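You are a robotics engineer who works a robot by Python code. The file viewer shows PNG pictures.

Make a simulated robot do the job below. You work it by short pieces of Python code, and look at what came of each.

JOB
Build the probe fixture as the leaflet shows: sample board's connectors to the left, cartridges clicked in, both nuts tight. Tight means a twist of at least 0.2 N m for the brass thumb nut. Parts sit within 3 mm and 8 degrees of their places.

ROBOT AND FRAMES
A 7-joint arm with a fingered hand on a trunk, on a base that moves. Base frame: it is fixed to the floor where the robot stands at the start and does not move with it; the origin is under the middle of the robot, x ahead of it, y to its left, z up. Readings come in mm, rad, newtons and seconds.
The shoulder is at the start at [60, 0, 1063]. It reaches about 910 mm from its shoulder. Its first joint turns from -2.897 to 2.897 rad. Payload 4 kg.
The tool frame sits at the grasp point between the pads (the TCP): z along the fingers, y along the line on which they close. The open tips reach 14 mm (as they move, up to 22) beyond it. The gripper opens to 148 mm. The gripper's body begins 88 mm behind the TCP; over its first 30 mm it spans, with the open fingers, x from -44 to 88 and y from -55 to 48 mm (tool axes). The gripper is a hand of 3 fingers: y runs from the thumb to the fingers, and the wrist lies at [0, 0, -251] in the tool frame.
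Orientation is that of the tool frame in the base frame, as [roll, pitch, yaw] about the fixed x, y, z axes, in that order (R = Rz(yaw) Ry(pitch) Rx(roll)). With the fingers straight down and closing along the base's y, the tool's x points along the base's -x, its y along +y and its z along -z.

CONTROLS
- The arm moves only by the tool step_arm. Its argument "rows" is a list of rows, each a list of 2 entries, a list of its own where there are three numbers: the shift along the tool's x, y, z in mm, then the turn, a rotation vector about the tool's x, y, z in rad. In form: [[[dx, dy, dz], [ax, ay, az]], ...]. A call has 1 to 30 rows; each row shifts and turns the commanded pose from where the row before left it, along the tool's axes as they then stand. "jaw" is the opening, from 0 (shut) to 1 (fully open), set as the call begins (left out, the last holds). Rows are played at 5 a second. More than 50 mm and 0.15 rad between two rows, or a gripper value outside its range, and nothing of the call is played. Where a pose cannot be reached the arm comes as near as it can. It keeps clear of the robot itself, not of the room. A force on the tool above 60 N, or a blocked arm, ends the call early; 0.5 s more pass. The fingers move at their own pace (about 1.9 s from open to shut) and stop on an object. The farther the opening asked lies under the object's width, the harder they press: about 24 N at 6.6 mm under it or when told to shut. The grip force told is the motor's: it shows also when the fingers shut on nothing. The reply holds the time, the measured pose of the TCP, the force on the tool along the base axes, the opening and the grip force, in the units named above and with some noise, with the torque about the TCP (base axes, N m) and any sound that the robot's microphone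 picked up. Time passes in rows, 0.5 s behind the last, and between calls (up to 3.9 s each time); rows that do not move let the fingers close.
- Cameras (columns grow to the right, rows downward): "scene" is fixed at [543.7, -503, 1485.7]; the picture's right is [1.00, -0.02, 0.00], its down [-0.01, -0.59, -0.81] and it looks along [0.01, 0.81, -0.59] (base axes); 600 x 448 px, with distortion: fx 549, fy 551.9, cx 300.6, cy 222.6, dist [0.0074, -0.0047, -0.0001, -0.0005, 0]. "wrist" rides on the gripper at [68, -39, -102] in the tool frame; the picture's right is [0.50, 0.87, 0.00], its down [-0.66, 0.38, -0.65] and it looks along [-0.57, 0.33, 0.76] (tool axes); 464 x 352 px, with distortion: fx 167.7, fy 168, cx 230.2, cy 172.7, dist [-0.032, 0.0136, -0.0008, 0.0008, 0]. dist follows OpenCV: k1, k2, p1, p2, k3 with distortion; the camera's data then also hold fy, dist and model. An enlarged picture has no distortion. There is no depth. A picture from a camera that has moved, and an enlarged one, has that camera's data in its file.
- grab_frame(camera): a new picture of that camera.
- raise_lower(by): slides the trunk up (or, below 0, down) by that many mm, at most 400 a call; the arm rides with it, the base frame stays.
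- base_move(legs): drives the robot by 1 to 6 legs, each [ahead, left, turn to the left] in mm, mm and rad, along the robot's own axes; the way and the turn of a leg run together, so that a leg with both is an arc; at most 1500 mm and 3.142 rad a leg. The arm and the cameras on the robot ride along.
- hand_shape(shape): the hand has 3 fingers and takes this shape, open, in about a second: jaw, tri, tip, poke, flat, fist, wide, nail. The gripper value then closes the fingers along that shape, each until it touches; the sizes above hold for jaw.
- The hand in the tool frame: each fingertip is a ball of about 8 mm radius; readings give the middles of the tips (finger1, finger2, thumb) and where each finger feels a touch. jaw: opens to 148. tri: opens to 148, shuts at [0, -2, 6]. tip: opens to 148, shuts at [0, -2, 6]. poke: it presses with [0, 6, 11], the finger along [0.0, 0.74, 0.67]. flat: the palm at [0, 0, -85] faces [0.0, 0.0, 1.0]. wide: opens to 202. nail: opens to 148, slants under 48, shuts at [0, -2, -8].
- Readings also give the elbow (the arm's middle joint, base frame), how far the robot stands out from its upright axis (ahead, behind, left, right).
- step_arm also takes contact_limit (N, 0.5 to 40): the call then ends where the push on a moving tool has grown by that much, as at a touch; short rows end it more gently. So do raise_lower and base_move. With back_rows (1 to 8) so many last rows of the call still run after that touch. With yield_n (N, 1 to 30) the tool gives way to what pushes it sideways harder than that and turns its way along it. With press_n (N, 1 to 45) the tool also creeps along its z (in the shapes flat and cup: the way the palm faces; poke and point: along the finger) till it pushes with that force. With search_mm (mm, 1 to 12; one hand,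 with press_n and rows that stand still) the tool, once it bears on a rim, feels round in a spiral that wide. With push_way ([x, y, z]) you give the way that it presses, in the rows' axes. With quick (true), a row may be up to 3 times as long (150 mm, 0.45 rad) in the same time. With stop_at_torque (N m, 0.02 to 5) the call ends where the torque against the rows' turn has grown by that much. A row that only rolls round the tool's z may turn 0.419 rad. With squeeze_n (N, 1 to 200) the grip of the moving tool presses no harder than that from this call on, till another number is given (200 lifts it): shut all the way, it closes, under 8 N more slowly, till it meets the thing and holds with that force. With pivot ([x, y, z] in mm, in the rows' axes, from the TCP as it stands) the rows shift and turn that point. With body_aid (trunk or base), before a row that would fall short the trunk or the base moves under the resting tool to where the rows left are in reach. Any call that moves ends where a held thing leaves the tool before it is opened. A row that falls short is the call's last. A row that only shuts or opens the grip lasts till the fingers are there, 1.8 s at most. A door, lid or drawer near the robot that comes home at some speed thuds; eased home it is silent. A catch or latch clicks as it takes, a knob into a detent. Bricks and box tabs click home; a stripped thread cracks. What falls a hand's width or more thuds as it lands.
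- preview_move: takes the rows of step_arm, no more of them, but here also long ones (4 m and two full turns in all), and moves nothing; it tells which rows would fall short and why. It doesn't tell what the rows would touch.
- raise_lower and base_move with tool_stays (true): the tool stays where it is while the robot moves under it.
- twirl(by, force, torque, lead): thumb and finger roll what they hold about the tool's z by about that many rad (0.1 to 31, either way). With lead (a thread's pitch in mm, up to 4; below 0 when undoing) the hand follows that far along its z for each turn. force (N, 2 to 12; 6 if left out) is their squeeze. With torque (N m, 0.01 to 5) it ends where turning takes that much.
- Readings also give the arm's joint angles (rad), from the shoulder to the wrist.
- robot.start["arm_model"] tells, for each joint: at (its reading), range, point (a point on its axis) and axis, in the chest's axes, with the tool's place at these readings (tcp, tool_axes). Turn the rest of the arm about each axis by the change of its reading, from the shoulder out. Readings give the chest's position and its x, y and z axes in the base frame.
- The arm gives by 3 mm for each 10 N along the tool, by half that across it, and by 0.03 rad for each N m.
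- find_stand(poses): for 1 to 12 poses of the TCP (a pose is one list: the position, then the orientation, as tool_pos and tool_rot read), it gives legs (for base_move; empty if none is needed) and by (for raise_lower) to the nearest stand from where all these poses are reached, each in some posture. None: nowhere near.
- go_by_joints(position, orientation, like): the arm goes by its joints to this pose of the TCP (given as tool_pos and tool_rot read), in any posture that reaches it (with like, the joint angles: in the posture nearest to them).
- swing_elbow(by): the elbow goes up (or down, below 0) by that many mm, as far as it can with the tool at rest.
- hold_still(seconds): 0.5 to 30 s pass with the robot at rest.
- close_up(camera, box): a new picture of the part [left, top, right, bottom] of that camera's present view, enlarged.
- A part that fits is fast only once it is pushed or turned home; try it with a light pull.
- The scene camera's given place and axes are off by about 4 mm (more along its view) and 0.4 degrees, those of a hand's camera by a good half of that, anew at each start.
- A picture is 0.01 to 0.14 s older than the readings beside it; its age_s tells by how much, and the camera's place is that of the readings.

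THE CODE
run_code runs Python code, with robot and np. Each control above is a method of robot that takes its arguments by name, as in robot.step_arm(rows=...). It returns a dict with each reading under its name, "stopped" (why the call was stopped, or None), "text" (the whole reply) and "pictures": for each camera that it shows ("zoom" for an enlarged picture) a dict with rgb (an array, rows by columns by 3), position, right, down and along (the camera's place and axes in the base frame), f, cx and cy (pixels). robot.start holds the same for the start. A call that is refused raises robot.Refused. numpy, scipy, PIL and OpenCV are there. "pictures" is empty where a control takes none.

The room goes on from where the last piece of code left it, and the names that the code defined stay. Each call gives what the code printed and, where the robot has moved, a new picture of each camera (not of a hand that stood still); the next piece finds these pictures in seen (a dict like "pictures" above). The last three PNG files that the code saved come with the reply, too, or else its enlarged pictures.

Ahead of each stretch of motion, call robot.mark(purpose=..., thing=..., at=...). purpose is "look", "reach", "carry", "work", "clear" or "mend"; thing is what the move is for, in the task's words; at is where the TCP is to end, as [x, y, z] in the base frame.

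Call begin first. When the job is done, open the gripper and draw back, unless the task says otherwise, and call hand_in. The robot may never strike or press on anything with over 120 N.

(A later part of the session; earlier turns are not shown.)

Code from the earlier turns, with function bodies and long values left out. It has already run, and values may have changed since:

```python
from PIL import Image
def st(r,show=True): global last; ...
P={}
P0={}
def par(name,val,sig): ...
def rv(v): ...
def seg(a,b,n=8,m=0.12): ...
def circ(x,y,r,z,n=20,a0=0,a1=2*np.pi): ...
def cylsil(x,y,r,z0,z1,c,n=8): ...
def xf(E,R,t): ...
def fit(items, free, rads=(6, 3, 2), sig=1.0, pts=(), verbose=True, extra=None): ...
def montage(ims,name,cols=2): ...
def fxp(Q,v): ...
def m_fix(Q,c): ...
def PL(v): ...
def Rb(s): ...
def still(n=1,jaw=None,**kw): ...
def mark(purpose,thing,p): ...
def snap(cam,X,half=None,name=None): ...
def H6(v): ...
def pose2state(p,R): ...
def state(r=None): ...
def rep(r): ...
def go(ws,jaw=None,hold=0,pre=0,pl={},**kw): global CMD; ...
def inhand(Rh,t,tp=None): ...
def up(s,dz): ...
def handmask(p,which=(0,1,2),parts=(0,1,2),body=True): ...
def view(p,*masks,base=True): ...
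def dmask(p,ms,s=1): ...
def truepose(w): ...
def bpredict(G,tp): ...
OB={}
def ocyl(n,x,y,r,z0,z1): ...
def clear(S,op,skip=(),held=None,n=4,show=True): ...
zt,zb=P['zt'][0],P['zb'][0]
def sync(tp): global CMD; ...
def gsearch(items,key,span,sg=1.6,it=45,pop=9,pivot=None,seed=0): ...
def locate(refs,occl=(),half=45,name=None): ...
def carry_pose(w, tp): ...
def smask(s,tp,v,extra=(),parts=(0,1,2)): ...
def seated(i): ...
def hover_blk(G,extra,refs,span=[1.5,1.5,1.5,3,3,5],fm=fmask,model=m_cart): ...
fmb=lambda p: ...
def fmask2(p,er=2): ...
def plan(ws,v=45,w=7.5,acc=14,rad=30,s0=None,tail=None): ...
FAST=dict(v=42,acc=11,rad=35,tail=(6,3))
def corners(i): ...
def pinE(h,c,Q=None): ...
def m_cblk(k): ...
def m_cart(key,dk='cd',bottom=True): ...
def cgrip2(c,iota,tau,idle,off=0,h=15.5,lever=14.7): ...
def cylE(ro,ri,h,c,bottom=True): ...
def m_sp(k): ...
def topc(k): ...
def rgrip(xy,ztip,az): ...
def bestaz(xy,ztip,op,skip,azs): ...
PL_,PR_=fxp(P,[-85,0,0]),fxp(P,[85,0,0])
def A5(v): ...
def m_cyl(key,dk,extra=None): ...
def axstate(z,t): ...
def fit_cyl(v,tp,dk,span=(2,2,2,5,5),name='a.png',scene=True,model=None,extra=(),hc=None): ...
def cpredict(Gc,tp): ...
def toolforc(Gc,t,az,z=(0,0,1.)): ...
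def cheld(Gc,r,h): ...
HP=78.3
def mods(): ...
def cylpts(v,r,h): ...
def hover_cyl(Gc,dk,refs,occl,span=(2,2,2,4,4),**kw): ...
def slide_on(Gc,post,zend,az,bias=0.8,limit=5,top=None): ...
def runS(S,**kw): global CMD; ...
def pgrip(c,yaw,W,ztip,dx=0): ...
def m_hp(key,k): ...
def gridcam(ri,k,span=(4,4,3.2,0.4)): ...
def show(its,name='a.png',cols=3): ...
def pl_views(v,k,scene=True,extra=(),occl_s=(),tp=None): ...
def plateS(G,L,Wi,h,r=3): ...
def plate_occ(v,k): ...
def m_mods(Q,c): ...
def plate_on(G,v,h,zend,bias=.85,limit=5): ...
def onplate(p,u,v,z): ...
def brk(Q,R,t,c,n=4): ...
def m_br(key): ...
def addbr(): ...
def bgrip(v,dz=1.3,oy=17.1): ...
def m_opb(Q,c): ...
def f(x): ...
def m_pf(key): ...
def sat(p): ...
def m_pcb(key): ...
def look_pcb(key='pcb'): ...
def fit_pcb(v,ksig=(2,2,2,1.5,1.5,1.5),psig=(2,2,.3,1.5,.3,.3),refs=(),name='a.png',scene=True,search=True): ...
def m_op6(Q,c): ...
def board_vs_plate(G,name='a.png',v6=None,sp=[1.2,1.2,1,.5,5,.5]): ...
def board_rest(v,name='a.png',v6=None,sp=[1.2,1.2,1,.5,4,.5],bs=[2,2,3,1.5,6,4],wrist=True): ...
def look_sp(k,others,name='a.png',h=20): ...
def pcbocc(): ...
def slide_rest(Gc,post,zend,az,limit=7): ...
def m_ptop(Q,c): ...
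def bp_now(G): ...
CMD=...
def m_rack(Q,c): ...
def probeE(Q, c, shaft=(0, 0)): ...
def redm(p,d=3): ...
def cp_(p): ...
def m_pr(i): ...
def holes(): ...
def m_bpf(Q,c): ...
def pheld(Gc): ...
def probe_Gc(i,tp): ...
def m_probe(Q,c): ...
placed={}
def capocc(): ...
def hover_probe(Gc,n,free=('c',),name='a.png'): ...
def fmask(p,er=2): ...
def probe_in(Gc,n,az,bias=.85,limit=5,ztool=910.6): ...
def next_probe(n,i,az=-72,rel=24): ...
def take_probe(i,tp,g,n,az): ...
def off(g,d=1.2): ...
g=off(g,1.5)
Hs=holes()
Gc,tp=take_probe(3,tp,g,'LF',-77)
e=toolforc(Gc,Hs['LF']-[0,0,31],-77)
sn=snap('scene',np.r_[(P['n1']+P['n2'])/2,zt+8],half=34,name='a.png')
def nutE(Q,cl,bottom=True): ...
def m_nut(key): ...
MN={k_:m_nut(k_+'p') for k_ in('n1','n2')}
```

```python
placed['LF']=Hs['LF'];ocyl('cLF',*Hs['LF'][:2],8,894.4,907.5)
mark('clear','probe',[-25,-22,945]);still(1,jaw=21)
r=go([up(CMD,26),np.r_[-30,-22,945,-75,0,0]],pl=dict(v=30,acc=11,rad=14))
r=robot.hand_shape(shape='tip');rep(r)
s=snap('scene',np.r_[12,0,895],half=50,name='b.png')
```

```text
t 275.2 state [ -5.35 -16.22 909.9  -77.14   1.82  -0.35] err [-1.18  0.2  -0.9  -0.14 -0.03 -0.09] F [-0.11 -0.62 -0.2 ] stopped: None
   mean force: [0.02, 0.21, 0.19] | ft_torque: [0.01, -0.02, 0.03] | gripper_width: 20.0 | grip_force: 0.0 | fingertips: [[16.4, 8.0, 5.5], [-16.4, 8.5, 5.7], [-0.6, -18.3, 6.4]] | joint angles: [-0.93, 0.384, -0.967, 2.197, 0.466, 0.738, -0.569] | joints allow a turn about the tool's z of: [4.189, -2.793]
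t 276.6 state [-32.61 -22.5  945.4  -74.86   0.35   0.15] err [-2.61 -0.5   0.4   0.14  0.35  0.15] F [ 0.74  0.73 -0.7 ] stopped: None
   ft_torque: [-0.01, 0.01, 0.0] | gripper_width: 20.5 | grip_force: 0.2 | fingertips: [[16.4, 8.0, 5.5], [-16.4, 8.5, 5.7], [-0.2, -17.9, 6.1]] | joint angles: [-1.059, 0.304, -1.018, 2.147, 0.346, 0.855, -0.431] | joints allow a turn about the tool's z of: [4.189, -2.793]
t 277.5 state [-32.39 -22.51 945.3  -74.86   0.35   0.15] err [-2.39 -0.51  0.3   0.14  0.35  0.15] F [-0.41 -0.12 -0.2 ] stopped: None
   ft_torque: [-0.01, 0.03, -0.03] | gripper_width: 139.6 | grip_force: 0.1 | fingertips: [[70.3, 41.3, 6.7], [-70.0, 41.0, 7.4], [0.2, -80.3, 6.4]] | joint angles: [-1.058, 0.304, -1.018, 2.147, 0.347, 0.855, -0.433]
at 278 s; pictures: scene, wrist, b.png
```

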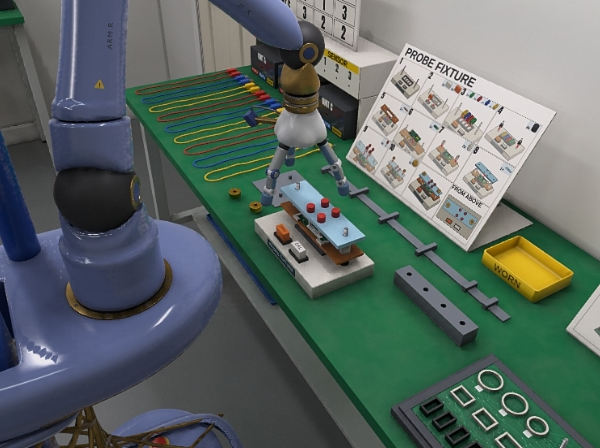

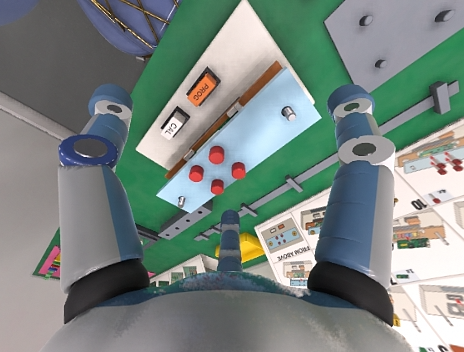

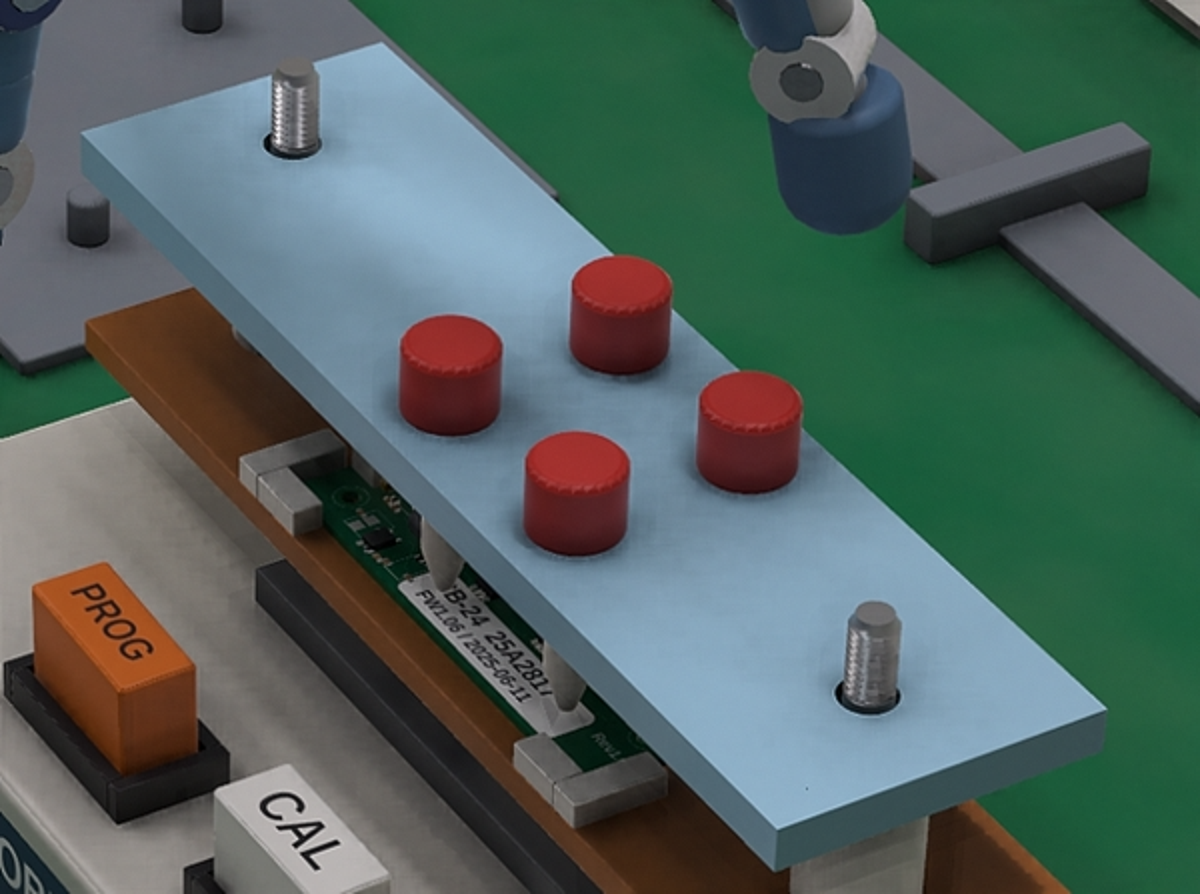

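```python
gN=rgrip(P['n2p'],P['nz'][0]-4,-71)
w=[np.r_[gN[0],gN[1],938,-71,0,0],up(gN,2.8)]
PN=dict(v=40,acc=11,rad=45,tail=(7,3))
S=plan(w,s0=CMD,**PN);print(S.round(0)[:,:3].T)
for i in range(len(S)-1):
    op=max(42,148-50*max(0,i*0.2));print(i,round(op),clear(S[i:i+2],op,skip=('bench',),show=False)[0][:3],end='; ')
mark('reach','brass thumb nut',gN[:3]);r=go(w,jaw=42,pl=PN,squeeze_n=9)
def look_nut(k_,others=(),name='a.png'):
    ri=locate([(np.r_[P[j+'p'][:2],zt+11],MN[j]) for j in (k_,)+tuple(others)],half=42,name=name);tp=truepose(ri[0][0])
    print('true tool',pose2state(*tp),'err',pose2state(*tp)-CMD);return tp
tp=look_nut('n2',('n1',))
```

```text
[[ -30.  -36.  -52.  -78. -114. -152. -173. -174. -174. -174. -174. -174. -174.]
 [ -22.  -23.  -26.  -32.  -39.  -47.  -52.  -52.  -52.  -52.  -52.  -52.  -52.]
 [ 945.  945.  944.  943.  941.  935.  904.  869.  844.  830.  826.  823.  820.]]
0 148 (25.7, 'cRB', 'f1.2'); 1 138 (23.3, 'cLB', 'f1.2'); 2 128 (22.2, 'cLB', 'f1.2'); 3 118 (21.0, 'postL', 'f1.2'); 4 108 (15.9, 'postL', 'f1.2'); 5 98 (21.1, 'bp', 'f1.2'); 6 88 (20.8, 'bp', 'f1.1'); 7 78 (19.0, 'bp', 'f1.0'); 8 68 (18.6, 'n1', 'f0.2'); 9 58 (16.1, 'n2', 'f2.2'); 10 48 (10.7, 'n2', 'f2.2'); 11 42 (7.7, 'n2', 'f2.2'); t 280.4 state [-176.98  -51.31  819.6   -70.9     0.43    0.09] err [-3.08  0.41 -0.77  0.1   0.43  0.09] F [ 0.61 -0.56  0.2 ] stopped: None
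   ft_torque: [-0.04, -0.01, 0.02] | gripper_width: 40.9 | grip_force: 0.2 | fingertips: [[25.1, 15.2, 5.9], [-25.6, 13.8, 5.7], [0.4, -29.0, 5.8]] | joint angles: [-1.126, 0.628, -0.679, 2.14, 0.703, 0.602, -0.393] | joints allow a turn about the tool's z of: [3.84, -4.189]
true tool [-175.44  -50.57  819.14  -70.83    0.24   -0.03] err [-1.54  1.16 -1.23  0.17  0.24 -0.03]
at 280 s; pictures: scene, wrist, a.png
```

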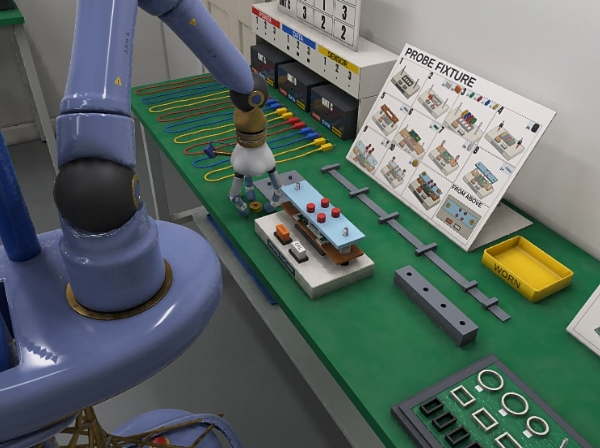

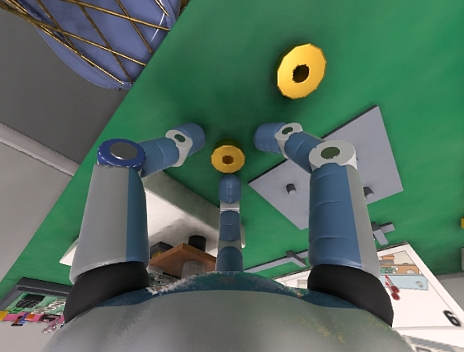

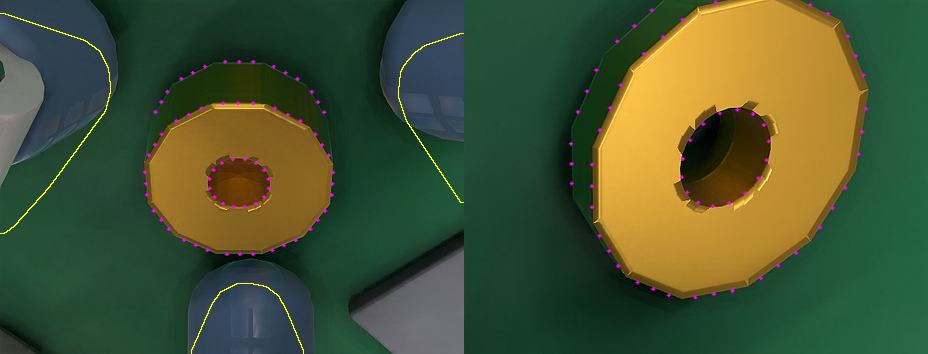

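```python
sync(tp);g=off(gN,1.0);g2=CMD.copy();g2[:3]+=[.85,.85,.8]*(g[:3]-CMD[:3])
r=go([g2],jaw=0,squeeze_n=7,hold=5,pl=dict(v=3,w=2,acc=6))
def m_nuth(Q,c):
    R,t=H6(Q['h']);E,M=nutE(Q,R.T@(c-t));return xf(E,R,t),M
def fit_nut(v,tp,span=(2,2,2,15,5,5),name='a.png',scene=True,prior=(3,3,3,20,6,6)):
    par('h',v,prior);c=v[:3]-[0,0,4]
    its=[(fmask(snap('wrist',c,half=40),0),m_nuth)]
    if scene: its.append((smask(fmask(snap('scene',c,half=50),0),tp,v),m_nuth))
    sc=gsearch(its,'h',list(span),it=45,pop=8);fit(its,['h'],rads=(2.5,2),verbose=False);print('was',v,'\nnut',P['h'],round(sc,1))
    montage([dmask(its[0][0],[m_nuth],2)]+([dmask(its[1][0],[m_nuth],3)[318:1026,440:1368]] if scene else []),name)
    return inhand(*H6(P['h']),tp)
ri=locate([(np.r_[P['n1p'][:2],zt+11],MN['n1'])],half=42);tp=truepose(ri[0][0]);print(pose2state(*tp),pose2state(*tp)-CMD)
G=fit_nut(np.r_[P['n2p'][:2],P['nz'][0],P['n2p'][2],0,0],tp,span=(2,2,1.5,6,4,4));print(G[1])
```

```text
t 281.8 state [-174.45  -50.65  817.5   -70.9     0.43    0.09] err [-0.88  0.26 -0.39 -0.07  0.19  0.12] F [ 1.06 -0.35  0.3 ] stopped: None
   mean force: [0.03, -0.33, 0.33] | ft_torque: [0.01, -0.01, 0.01] | gripper_width: 21.7 | grip_force: 4.6 | fingertips: [[17.3, 9.3, 5.7], [-17.3, 9.1, 6.1], [0.2, -18.2, 5.9]] | touch: [[12.8, 6.0, 5.5], [-11.9, 6.2, 6.2], [0.4, -12.5, 6.1]] | joint angles: [-1.119, 0.628, -0.675, 2.145, 0.705, 0.597, -0.4] | joints allow a turn about the tool's z of: [3.84, -4.189]
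[-173.51  -50.8   818.36  -70.84    0.28   -0.01] [ 0.07  0.11  0.47 -0.01  0.04  0.02]
was [-173.9   -51.72  815.77    3.98    0.      0.  ] 
nut [-174.47  -51.65  816.19    3.32   -0.25    0.24] 78.9
[ 1.2  -0.5   2.16]
at 282 s; pictures: scene, wrist, a.png
```

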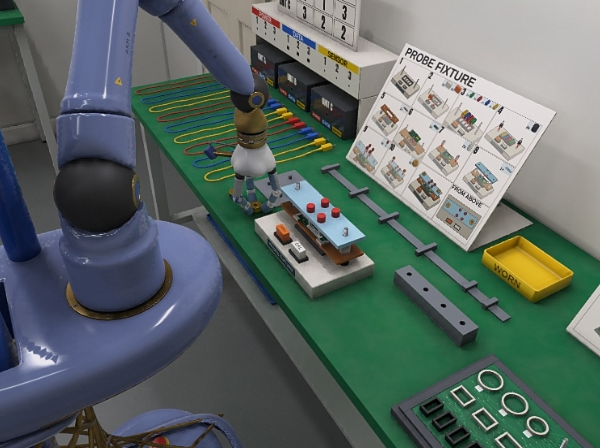

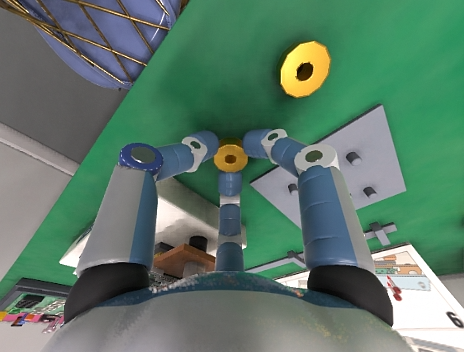

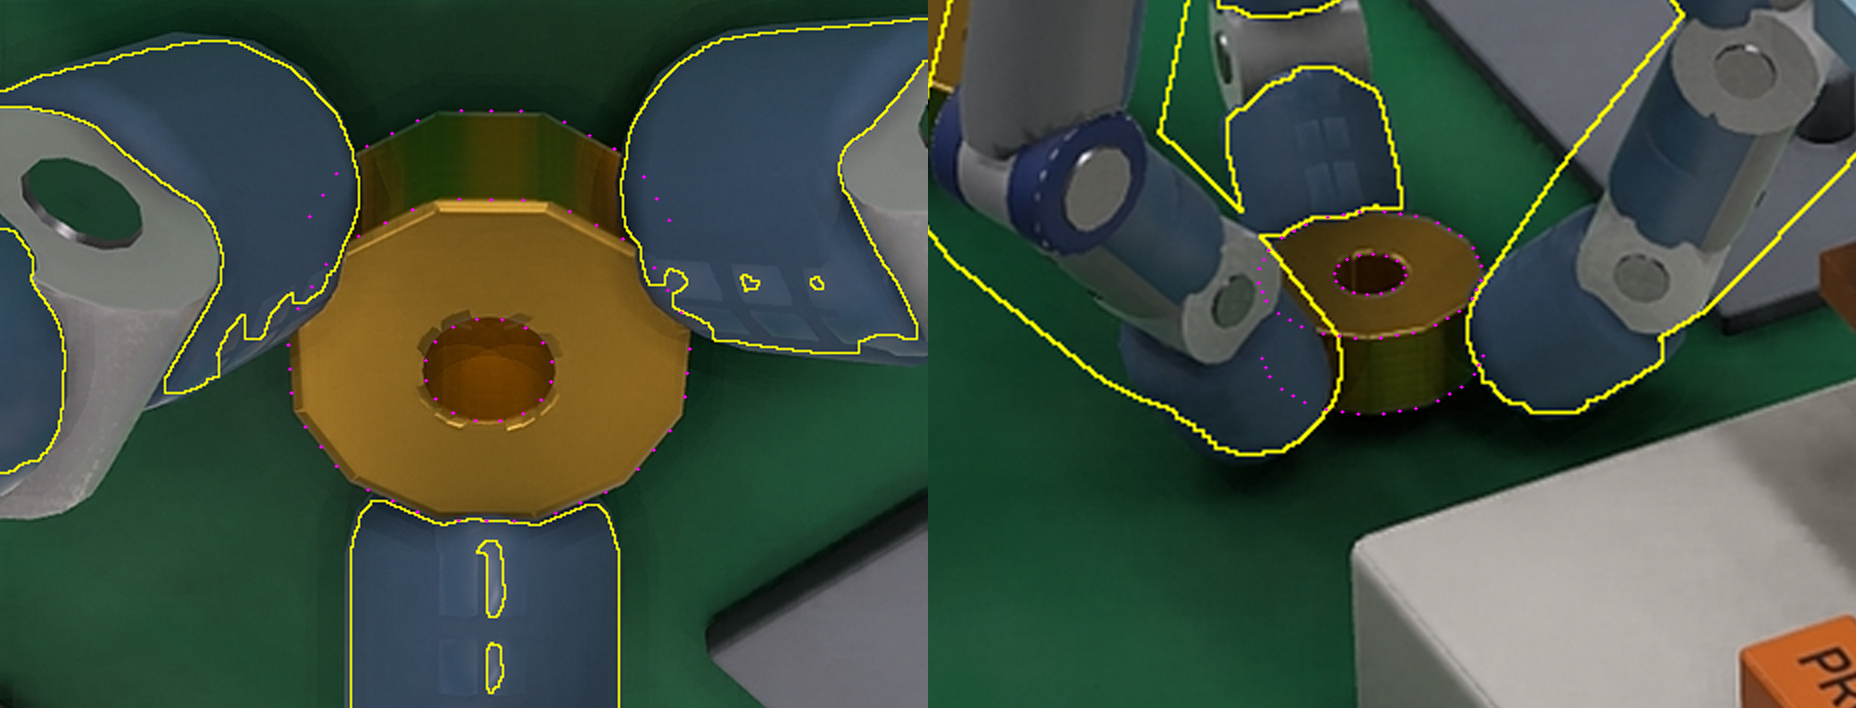

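```python
sync(tp);del OB['n2'];NH=15.0
def nutS(G): return np.array([np.r_[G[1]+G[0]@[8*np.cos(a),8*np.sin(a),-5.5],5.5] for a in np.arange(0,6.28,.785)]+[np.r_[G[1]+G[0]@[4*np.cos(a),4*np.sin(a),-11],4] for a in np.arange(0,6.28,1.57)])
def nut_tool(G,t,az):
    Gc=(G[0][:,2],G[1]);return toolforc(Gc,t,az)
hv=nut_tool(G,PL_+[0,0,HP+6+NH],-71)
w=[up(CMD,110),np.r_[hv[0]-25,hv[1]-12,950,hv[3:]],up(hv,12),hv]
S=plan(w,s0=CMD,**FAST);print(S.round(0)[:,:3].T);c=clear(S[2:],22,held=nutS(G));assert c[0][0]>4
mark('carry','brass thumb nut',PL_+[0,0,HP+NH]);r=go(w,pl=FAST,squeeze_n=8)
par('bp',P['bp'].copy(),[1.5,1.5,.6,.15]);s=snap('scene',np.r_[30,0,895],half=50);view(s,redm(s,4),handmask(s));gsearch([(s,m_bpf)],'bp',[1.2,1.2,.5,.1],it=20,pop=6);fit([(s,m_bpf)],['bp'],rads=(3,2.5));Hs=holes()
for n in placed: placed[n]=Hs[n]
def m_stud(p):
    def m(Q,c):
        E=cylsil(p[0],p[1],3.72,896.5,907.5,c,8);return E,np.ones(len(E),bool)
    return m
def hover_nut(G,post,span=(1.5,1.5,1.5,15,4,4),nutocc=()):
    v=bpredict(G,(CMD[:3],Rb(CMD)));Rb_,tb=PL(P['bp']);sg=np.sign(post[0])
    occ=[cylpts(np.r_[v[:2],v[2]-NH,0,0],14,NH)]+capocc()+[cylpts(np.r_[p[:2],894.4,0,0],4.5,15) for p in (PL_,PR_)]+list(nutocc)
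    ri=locate([(tb+Rb_@[sg*88,-8,0],m_bpf),(tb+Rb_@[sg*50,-22,0],m_bpf),(fxp(P,[-30 if sg<0 else 30,-64,10]),m_fix)],occ+mods()[:2],half=52,name='b.png')
    tp=truepose(ri[0][0]);print('true tool',pose2state(*tp),'err',pose2state(*tp)-CMD);sync(tp)
    G=fit_nut(bpredict(G,tp),tp,span);R,t=H6(P['h']);print('foot vs post top',t-NH*R[:,2]-post-[0,0,HP],'G',G[1]);return G,tp
G,tp=hover_nut(G,PL_)
```

```text
[[-174. -174. -174. -174. -173. -153. -122.  -98.  -84.  -81.  -81.  -81.]
 [ -51.  -51.  -51.  -51.  -50.  -39.  -21.   -8.   -1.    1.    1.    1.]
 [ 818.  824.  840.  866.  903.  934.  945.  948.  943.  938.  935.  932.]]
  clearance [(6.0, 'postL', 'held', np.float64(9.0)), (20.6, 'bp', 'held', np.float64(9.0)), (21.7, 'bench', 'held', np.float64(0.0)), (28.7, 'wL', 'held', np.float64(9.0))]
t 284.4 state [-82.56  -1.08 930.7  -70.9    0.67  -0.07] err [-1.35 -1.86 -1.47  0.1   0.14  0.19] F [ 0.61 -0.34 -0.6 ] stopped: None
   ft_torque: [0.01, -0.01, 0.01] | gripper_width: 21.6 | grip_force: 5.7 | fingertips: [[15.9, 9.9, 5.9], [-16.4, 9.3, 5.5], [0.2, -18.2, 5.9]] | touch: [[11.7, 6.3, 5.9], [-11.4, 7.5, 6.2], [0.5, -12.3, 6.5]] | joint angles: [-1.065, 0.424, -0.939, 2.047, 0.443, 0.874, -0.454] | joints allow a turn about the tool's z of: [4.014, -2.967]
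n 193 median px 0.08
  bp [  3.33   0.2    0.71 894.38] +- [0.15 0.11 0.04 0.14]
true tool [-80.93  -0.3  932.47 -70.81   0.6   -0.23] err [ 0.28 -1.08  0.3   0.19  0.08  0.03]
was [-81.89  -1.14 930.3    3.35   0.08   0.03] 
nut [-81.88  -1.23 930.15   3.66  -0.3    0.01] 67.9
foot vs post top [ 0.29 -1.24  6.15] G [ 1.22 -0.58  2.31]
at 284 s; pictures: scene, wrist, b.png, a.png
```

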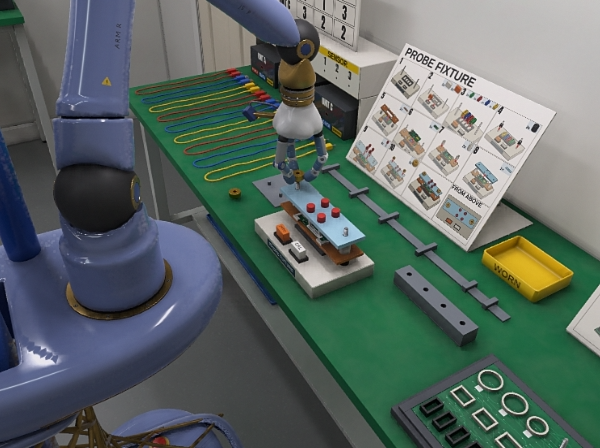

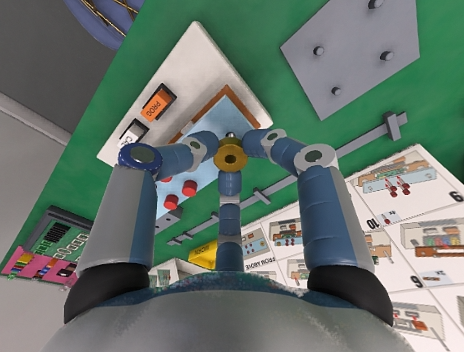

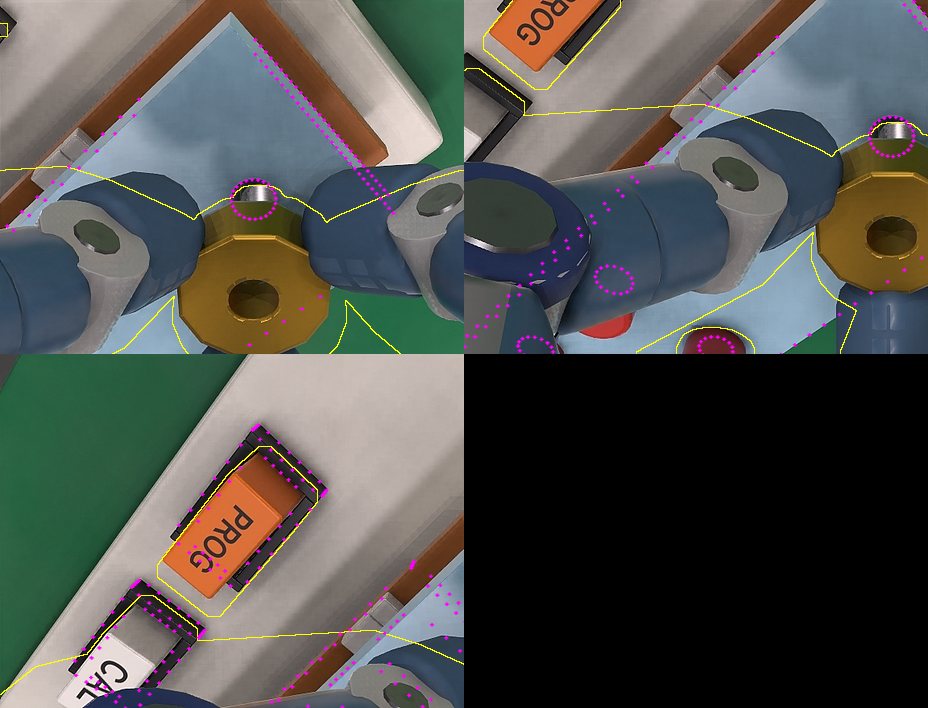

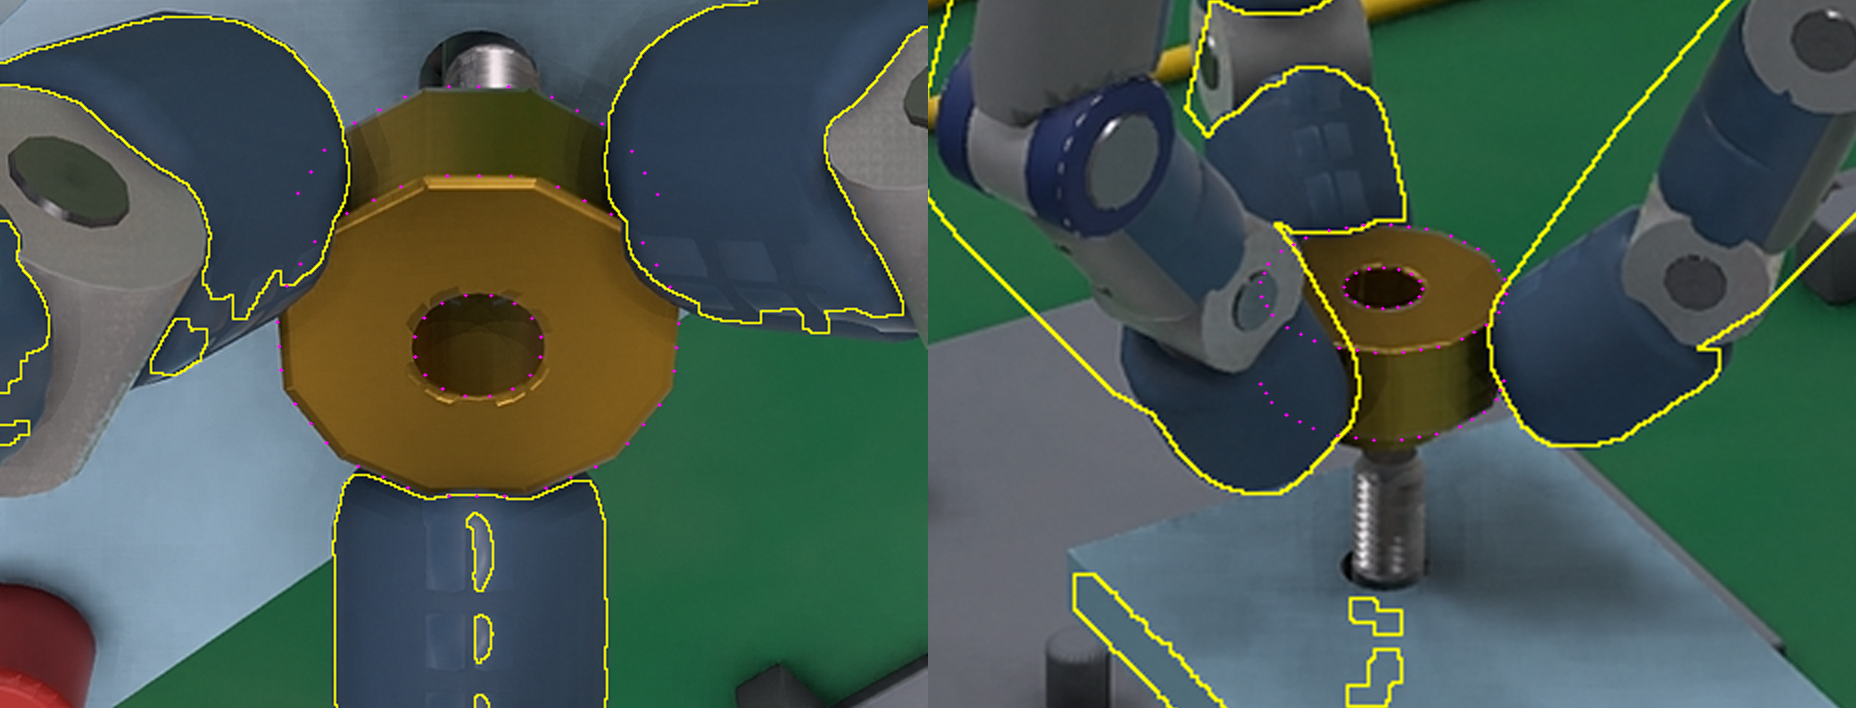

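```python
def nut_down(G,post,az,bias=.8,depth=13.5,limit=3):
    R,t=H6(P['h']);f=t-NH*R[:,2];tt=np.r_[f[:2]+bias*(post[:2]-f[:2]),zb+HP+1.5+NH];g=nut_tool(G,tt,az);print('step',g-CMD)
    e=up(g,-1.5-depth);S=np.vstack([np.linspace(CMD,g,3),np.linspace(g,e,int((1.5+depth)/1.3)+1)[1:]]);return runS(S,contact_limit=limit)
off0=CMD[:3]-state(last)[:3]
r=nut_down(G,PL_,-71)
if r['stopped']: CMD[:3]+=off0
G,tp=hover_nut(G,PL_)
```

```text
step [-0.23  0.9  -4.65 -0.19  0.3  -0.01]
CMD reset
t 287.1 state [-81.79   1.57 916.9  -71.42   0.68  -0.13] err [0. 0. 0. 0. 0. 0.] F [-1.24  0.23 -1.4 ] stopped: stopped in row 11: the force on the tool changed by as much as was asked; the commanded pose now lies on the row's line, as far along as the tool got
   ft_torque: [-0.04, 0.02, 0.01] | gripper_width: 20.3 | grip_force: 6.6 | fingertips: [[17.5, 8.8, 6.0], [-15.3, 8.5, 6.3], [0.2, -18.2, 5.9]] | touch: [[11.9, 5.8, 6.5], [-11.6, 7.2, 5.7], [0.8, -11.1, 6.3]] | joint angles: [-1.031, 0.456, -0.906, 2.058, 0.478, 0.841, -0.473] | joints allow a turn about the tool's z of: [4.014, -2.967] | stopped in row 11: the force on the tool changed by as much as was asked; the commanded pose now lies on the row's line, as far along as the tool got
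true tool [-80.74   1.13 917.83 -71.31   0.58  -0.18] err [-0.58 -1.22 -0.84  0.11 -0.11 -0.05]
was [-81.7    0.22 915.52   3.17  -0.32   0.07] 
nut [-82.18   0.04 915.22   4.03   0.19  -0.12] 65.2
foot vs post top [ 0.03  0.16 -8.78] G [ 1.73 -0.6   2.6 ]
at 287 s; pictures: scene, wrist, b.png, a.png
```

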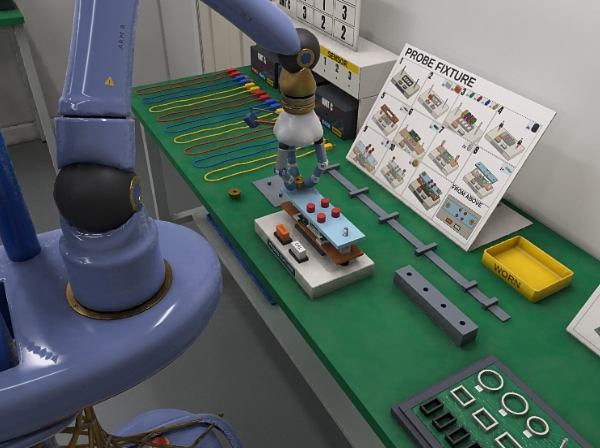

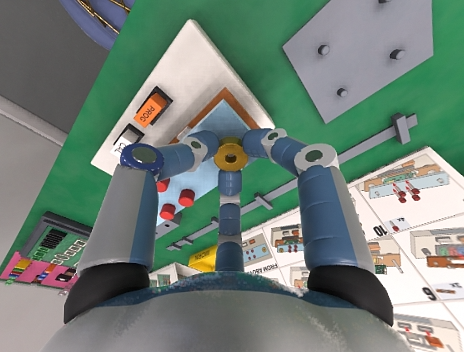

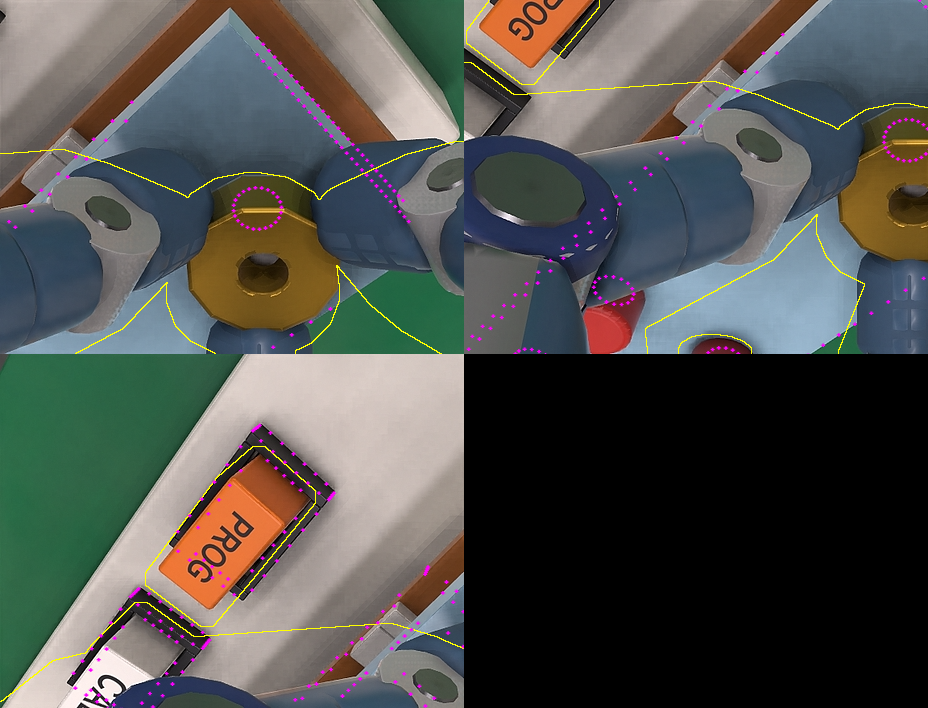

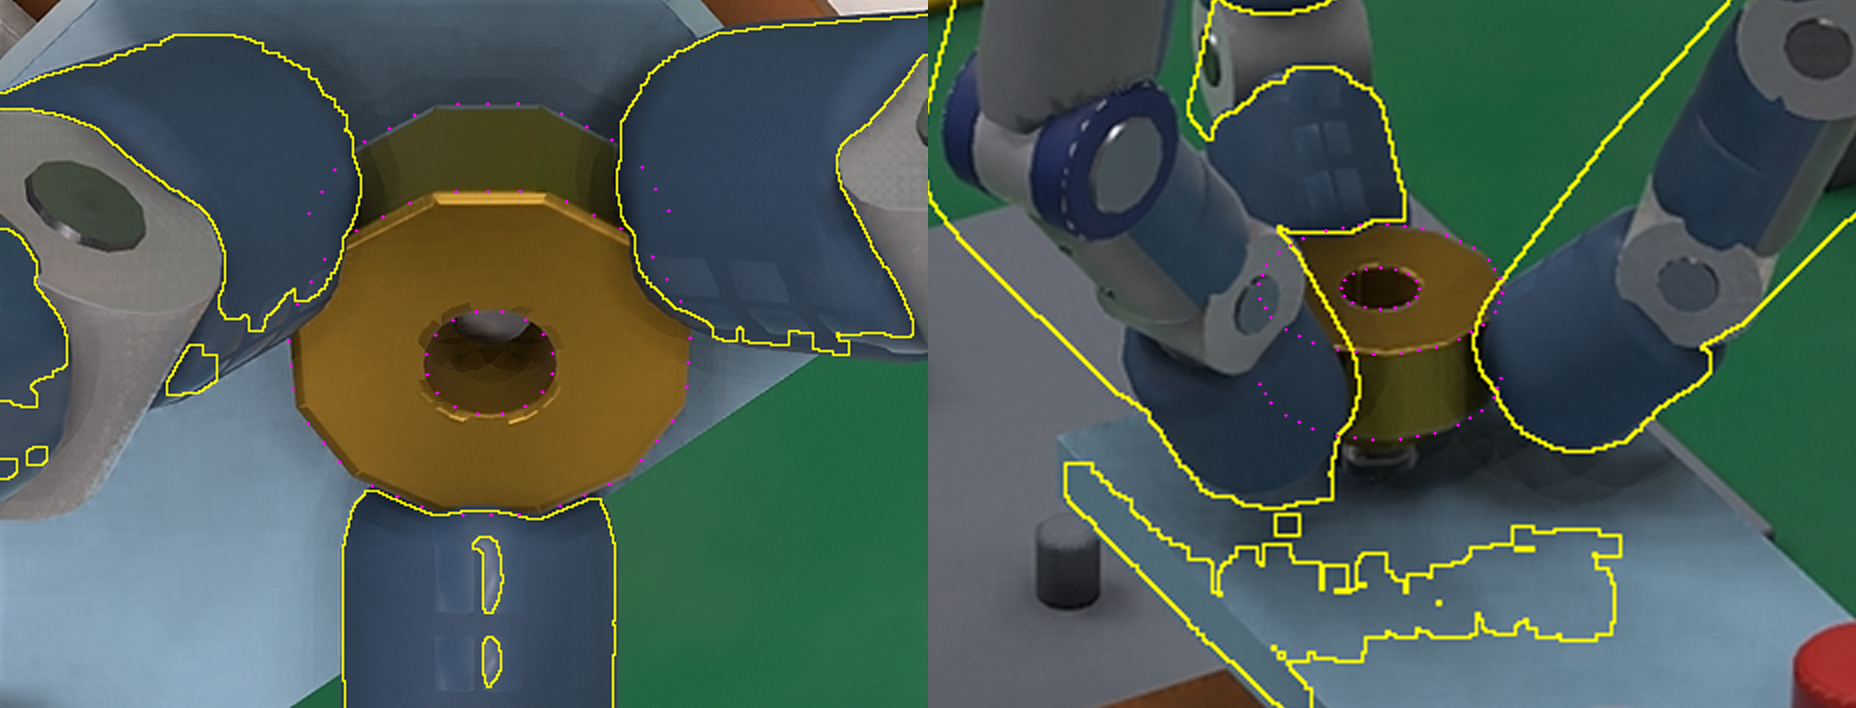

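```python
z_before=P['h'][2];yaw_before=P['h'][3];az0=CMD[3]
mark('work','brass thumb nut',CMD[:3]-[0,0,5.8])
rows=[[[0,0,0],[0,0,a]] for a in [0,.15,.3,.38,.38,.38,.38,.38,.38,.28,.13]]
off0=CMD[:3]-state(last)[:3]
r=robot.step_arm(rows=rows,press_n=2.5,stop_at_torque=0.15,squeeze_n=10);rep(r)
CMD=state(r);print(CMD)
s=snap('scene',PL_+[0,0,80],half=40,name='a.png');q=snap('wrist',PL_+[0,0,80],half=70,name='b.png')
```

```text
t 289.9 state [-82.83   2.6  915.7  108.56   0.9   -0.06] err [ -2.09   1.46  -2.13 179.87   0.33   0.12] F [-1.82  1.68  0.1 ] stopped: None
   ft_torque: [0.04, -0.01, 0.02] | gripper_width: 20.8 | grip_force: 9.3 | fingertips: [[14.8, 8.3, 5.1], [-16.9, 8.0, 5.0], [0.2, -18.2, 5.9]] | touch: [[11.1, 5.5, 4.5], [-12.5, 6.6, 4.9], [1.1, -12.8, 5.9]] | joint angles: [-1.323, 0.897, -1.447, 2.063, 1.002, 1.168, 2.238] | joints allow a turn about the tool's z of: [0.873, -6.109]
[-82.83   2.6  915.7  108.56   0.9   -0.06]
at 290 s; pictures: scene, wrist, a.png, b.png
```

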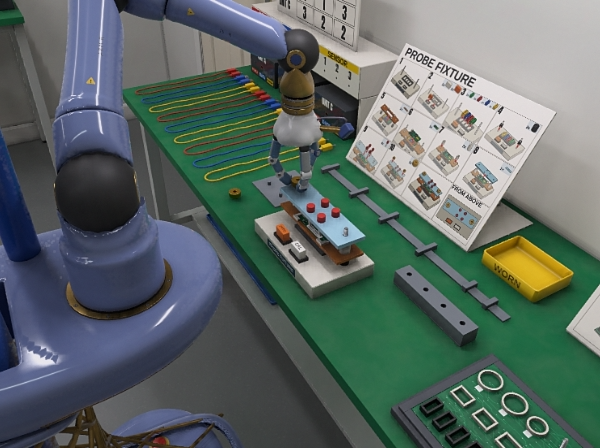

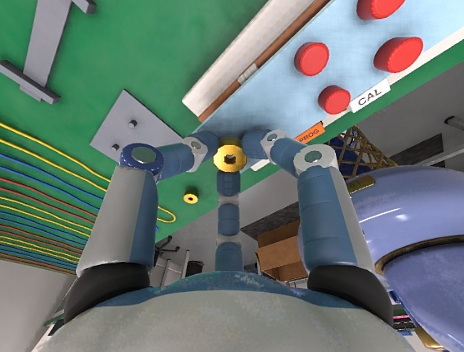

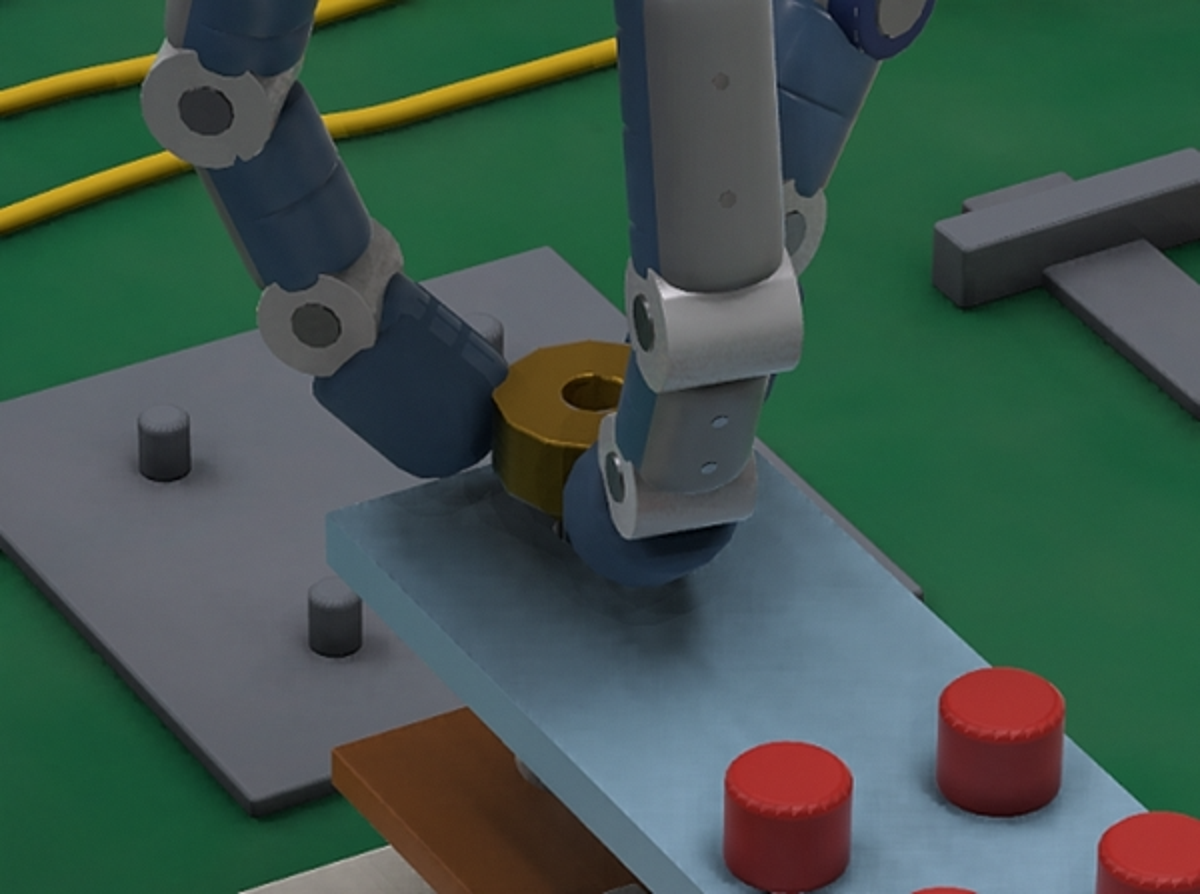

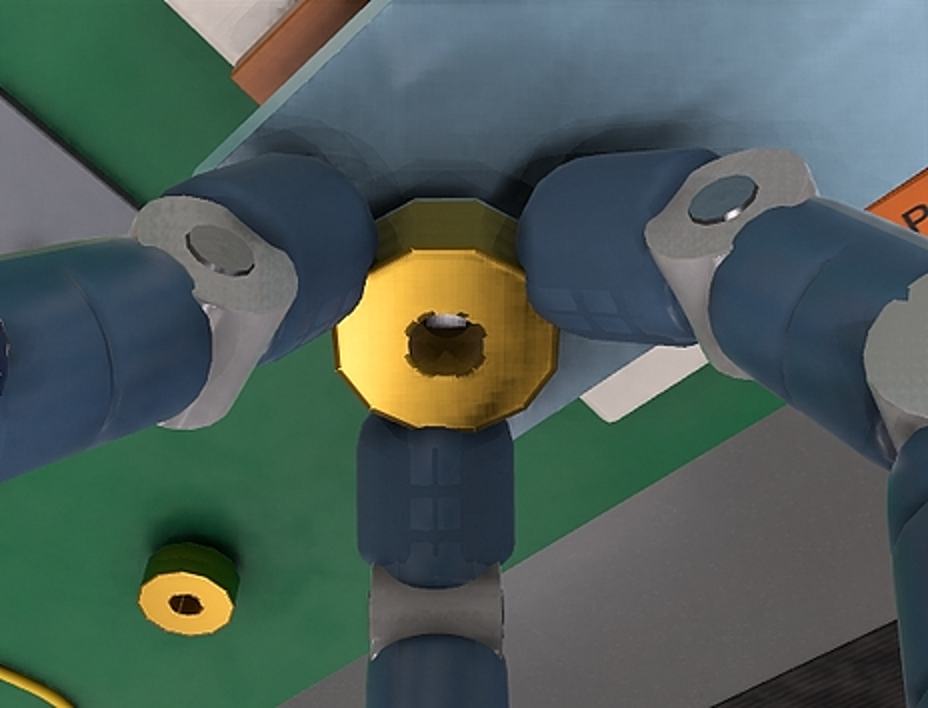

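```python
import inspect
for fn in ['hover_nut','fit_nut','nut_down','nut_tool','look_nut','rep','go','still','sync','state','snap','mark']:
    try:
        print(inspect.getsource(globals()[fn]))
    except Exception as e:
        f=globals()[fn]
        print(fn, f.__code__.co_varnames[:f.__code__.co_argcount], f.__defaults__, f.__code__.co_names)
print(CMD, state(last))
print(last['text'])
```

```text
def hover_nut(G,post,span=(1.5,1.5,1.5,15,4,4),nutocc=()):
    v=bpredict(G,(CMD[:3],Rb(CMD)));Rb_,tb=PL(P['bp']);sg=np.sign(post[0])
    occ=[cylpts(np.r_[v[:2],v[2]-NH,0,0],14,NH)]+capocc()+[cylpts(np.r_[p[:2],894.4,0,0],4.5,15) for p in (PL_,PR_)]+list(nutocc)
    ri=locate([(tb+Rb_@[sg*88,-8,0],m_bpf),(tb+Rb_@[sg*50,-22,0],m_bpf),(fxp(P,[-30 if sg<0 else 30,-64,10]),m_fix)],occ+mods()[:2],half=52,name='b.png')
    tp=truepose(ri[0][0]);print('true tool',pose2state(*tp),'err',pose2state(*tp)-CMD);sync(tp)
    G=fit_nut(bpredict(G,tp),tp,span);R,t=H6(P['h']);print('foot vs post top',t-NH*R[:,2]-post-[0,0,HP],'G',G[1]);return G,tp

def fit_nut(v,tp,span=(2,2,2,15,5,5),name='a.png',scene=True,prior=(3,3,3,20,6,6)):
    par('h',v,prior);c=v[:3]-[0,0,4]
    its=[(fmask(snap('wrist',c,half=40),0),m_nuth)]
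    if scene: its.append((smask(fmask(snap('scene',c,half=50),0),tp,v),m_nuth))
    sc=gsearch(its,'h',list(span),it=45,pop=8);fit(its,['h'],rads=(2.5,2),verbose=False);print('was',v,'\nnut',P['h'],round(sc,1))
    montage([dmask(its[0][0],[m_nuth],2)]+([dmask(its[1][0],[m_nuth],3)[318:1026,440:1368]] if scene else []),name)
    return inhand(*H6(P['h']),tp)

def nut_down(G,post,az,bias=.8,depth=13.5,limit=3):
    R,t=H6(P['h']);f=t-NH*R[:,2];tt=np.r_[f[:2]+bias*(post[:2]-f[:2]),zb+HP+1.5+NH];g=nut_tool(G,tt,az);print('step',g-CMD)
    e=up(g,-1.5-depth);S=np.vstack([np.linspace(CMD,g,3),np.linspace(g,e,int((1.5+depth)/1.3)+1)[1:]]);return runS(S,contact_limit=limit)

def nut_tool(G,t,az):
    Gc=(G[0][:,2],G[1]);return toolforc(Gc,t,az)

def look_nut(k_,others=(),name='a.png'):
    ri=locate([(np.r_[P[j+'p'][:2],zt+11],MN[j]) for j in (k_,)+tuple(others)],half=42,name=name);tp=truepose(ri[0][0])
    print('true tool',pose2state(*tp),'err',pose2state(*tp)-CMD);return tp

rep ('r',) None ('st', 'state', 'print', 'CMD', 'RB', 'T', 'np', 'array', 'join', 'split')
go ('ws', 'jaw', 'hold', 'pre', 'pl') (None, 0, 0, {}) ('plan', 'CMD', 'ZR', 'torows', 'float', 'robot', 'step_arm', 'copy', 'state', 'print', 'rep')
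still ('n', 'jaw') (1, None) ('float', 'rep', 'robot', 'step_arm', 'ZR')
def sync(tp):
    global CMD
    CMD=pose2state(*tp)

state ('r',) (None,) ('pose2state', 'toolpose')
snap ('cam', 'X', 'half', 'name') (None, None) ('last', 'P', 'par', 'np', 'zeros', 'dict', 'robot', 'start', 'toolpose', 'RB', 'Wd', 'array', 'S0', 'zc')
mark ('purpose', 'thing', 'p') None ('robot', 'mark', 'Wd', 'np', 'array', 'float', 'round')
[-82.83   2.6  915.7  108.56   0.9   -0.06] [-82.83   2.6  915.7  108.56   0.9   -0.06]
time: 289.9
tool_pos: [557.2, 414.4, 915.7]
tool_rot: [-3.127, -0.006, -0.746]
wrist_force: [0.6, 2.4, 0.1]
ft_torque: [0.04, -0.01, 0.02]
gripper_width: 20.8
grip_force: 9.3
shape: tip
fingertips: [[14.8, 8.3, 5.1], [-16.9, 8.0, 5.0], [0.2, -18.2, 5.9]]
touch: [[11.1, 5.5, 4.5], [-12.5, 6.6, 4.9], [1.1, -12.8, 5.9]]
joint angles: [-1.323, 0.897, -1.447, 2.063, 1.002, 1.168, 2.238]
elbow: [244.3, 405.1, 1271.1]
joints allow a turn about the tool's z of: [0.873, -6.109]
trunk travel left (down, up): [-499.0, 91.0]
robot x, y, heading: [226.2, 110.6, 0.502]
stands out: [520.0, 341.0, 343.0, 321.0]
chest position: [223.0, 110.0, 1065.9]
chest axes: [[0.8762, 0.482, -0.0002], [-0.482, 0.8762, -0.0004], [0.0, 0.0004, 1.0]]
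at 290 s; pictures: none, as the robot has not moved
```

```python
print(P['h'],G[1])
Gk=G
G,tp=hover_nut(G,PL_,span=(1.5,1.5,1.5,20,3,3))
print(P['h'], CMD)
```

```text
[-82.18   0.04 915.22   4.03   0.19  -0.12] [ 1.73 -0.6   2.6 ]
true tool [-83.29   4.21 914.15 108.57   0.95  -0.13] err [-0.47  1.62 -1.55  0.01  0.05 -0.07]
was [ -81.84    5.37  911.58 -176.09    1.33   -0.19] 
nut [ -82.9     4.75  910.96 -174.69    1.25   -2.43] 40.0
foot vs post top [ -0.09   5.15 -13.02] G [ 0.52 -0.34  3.2 ]
[ -82.9     4.75  910.96 -174.69    1.25   -2.43] [-83.29   4.21 914.15 108.57   0.95  -0.13]
at 290 s; pictures: b.png, a.png
```

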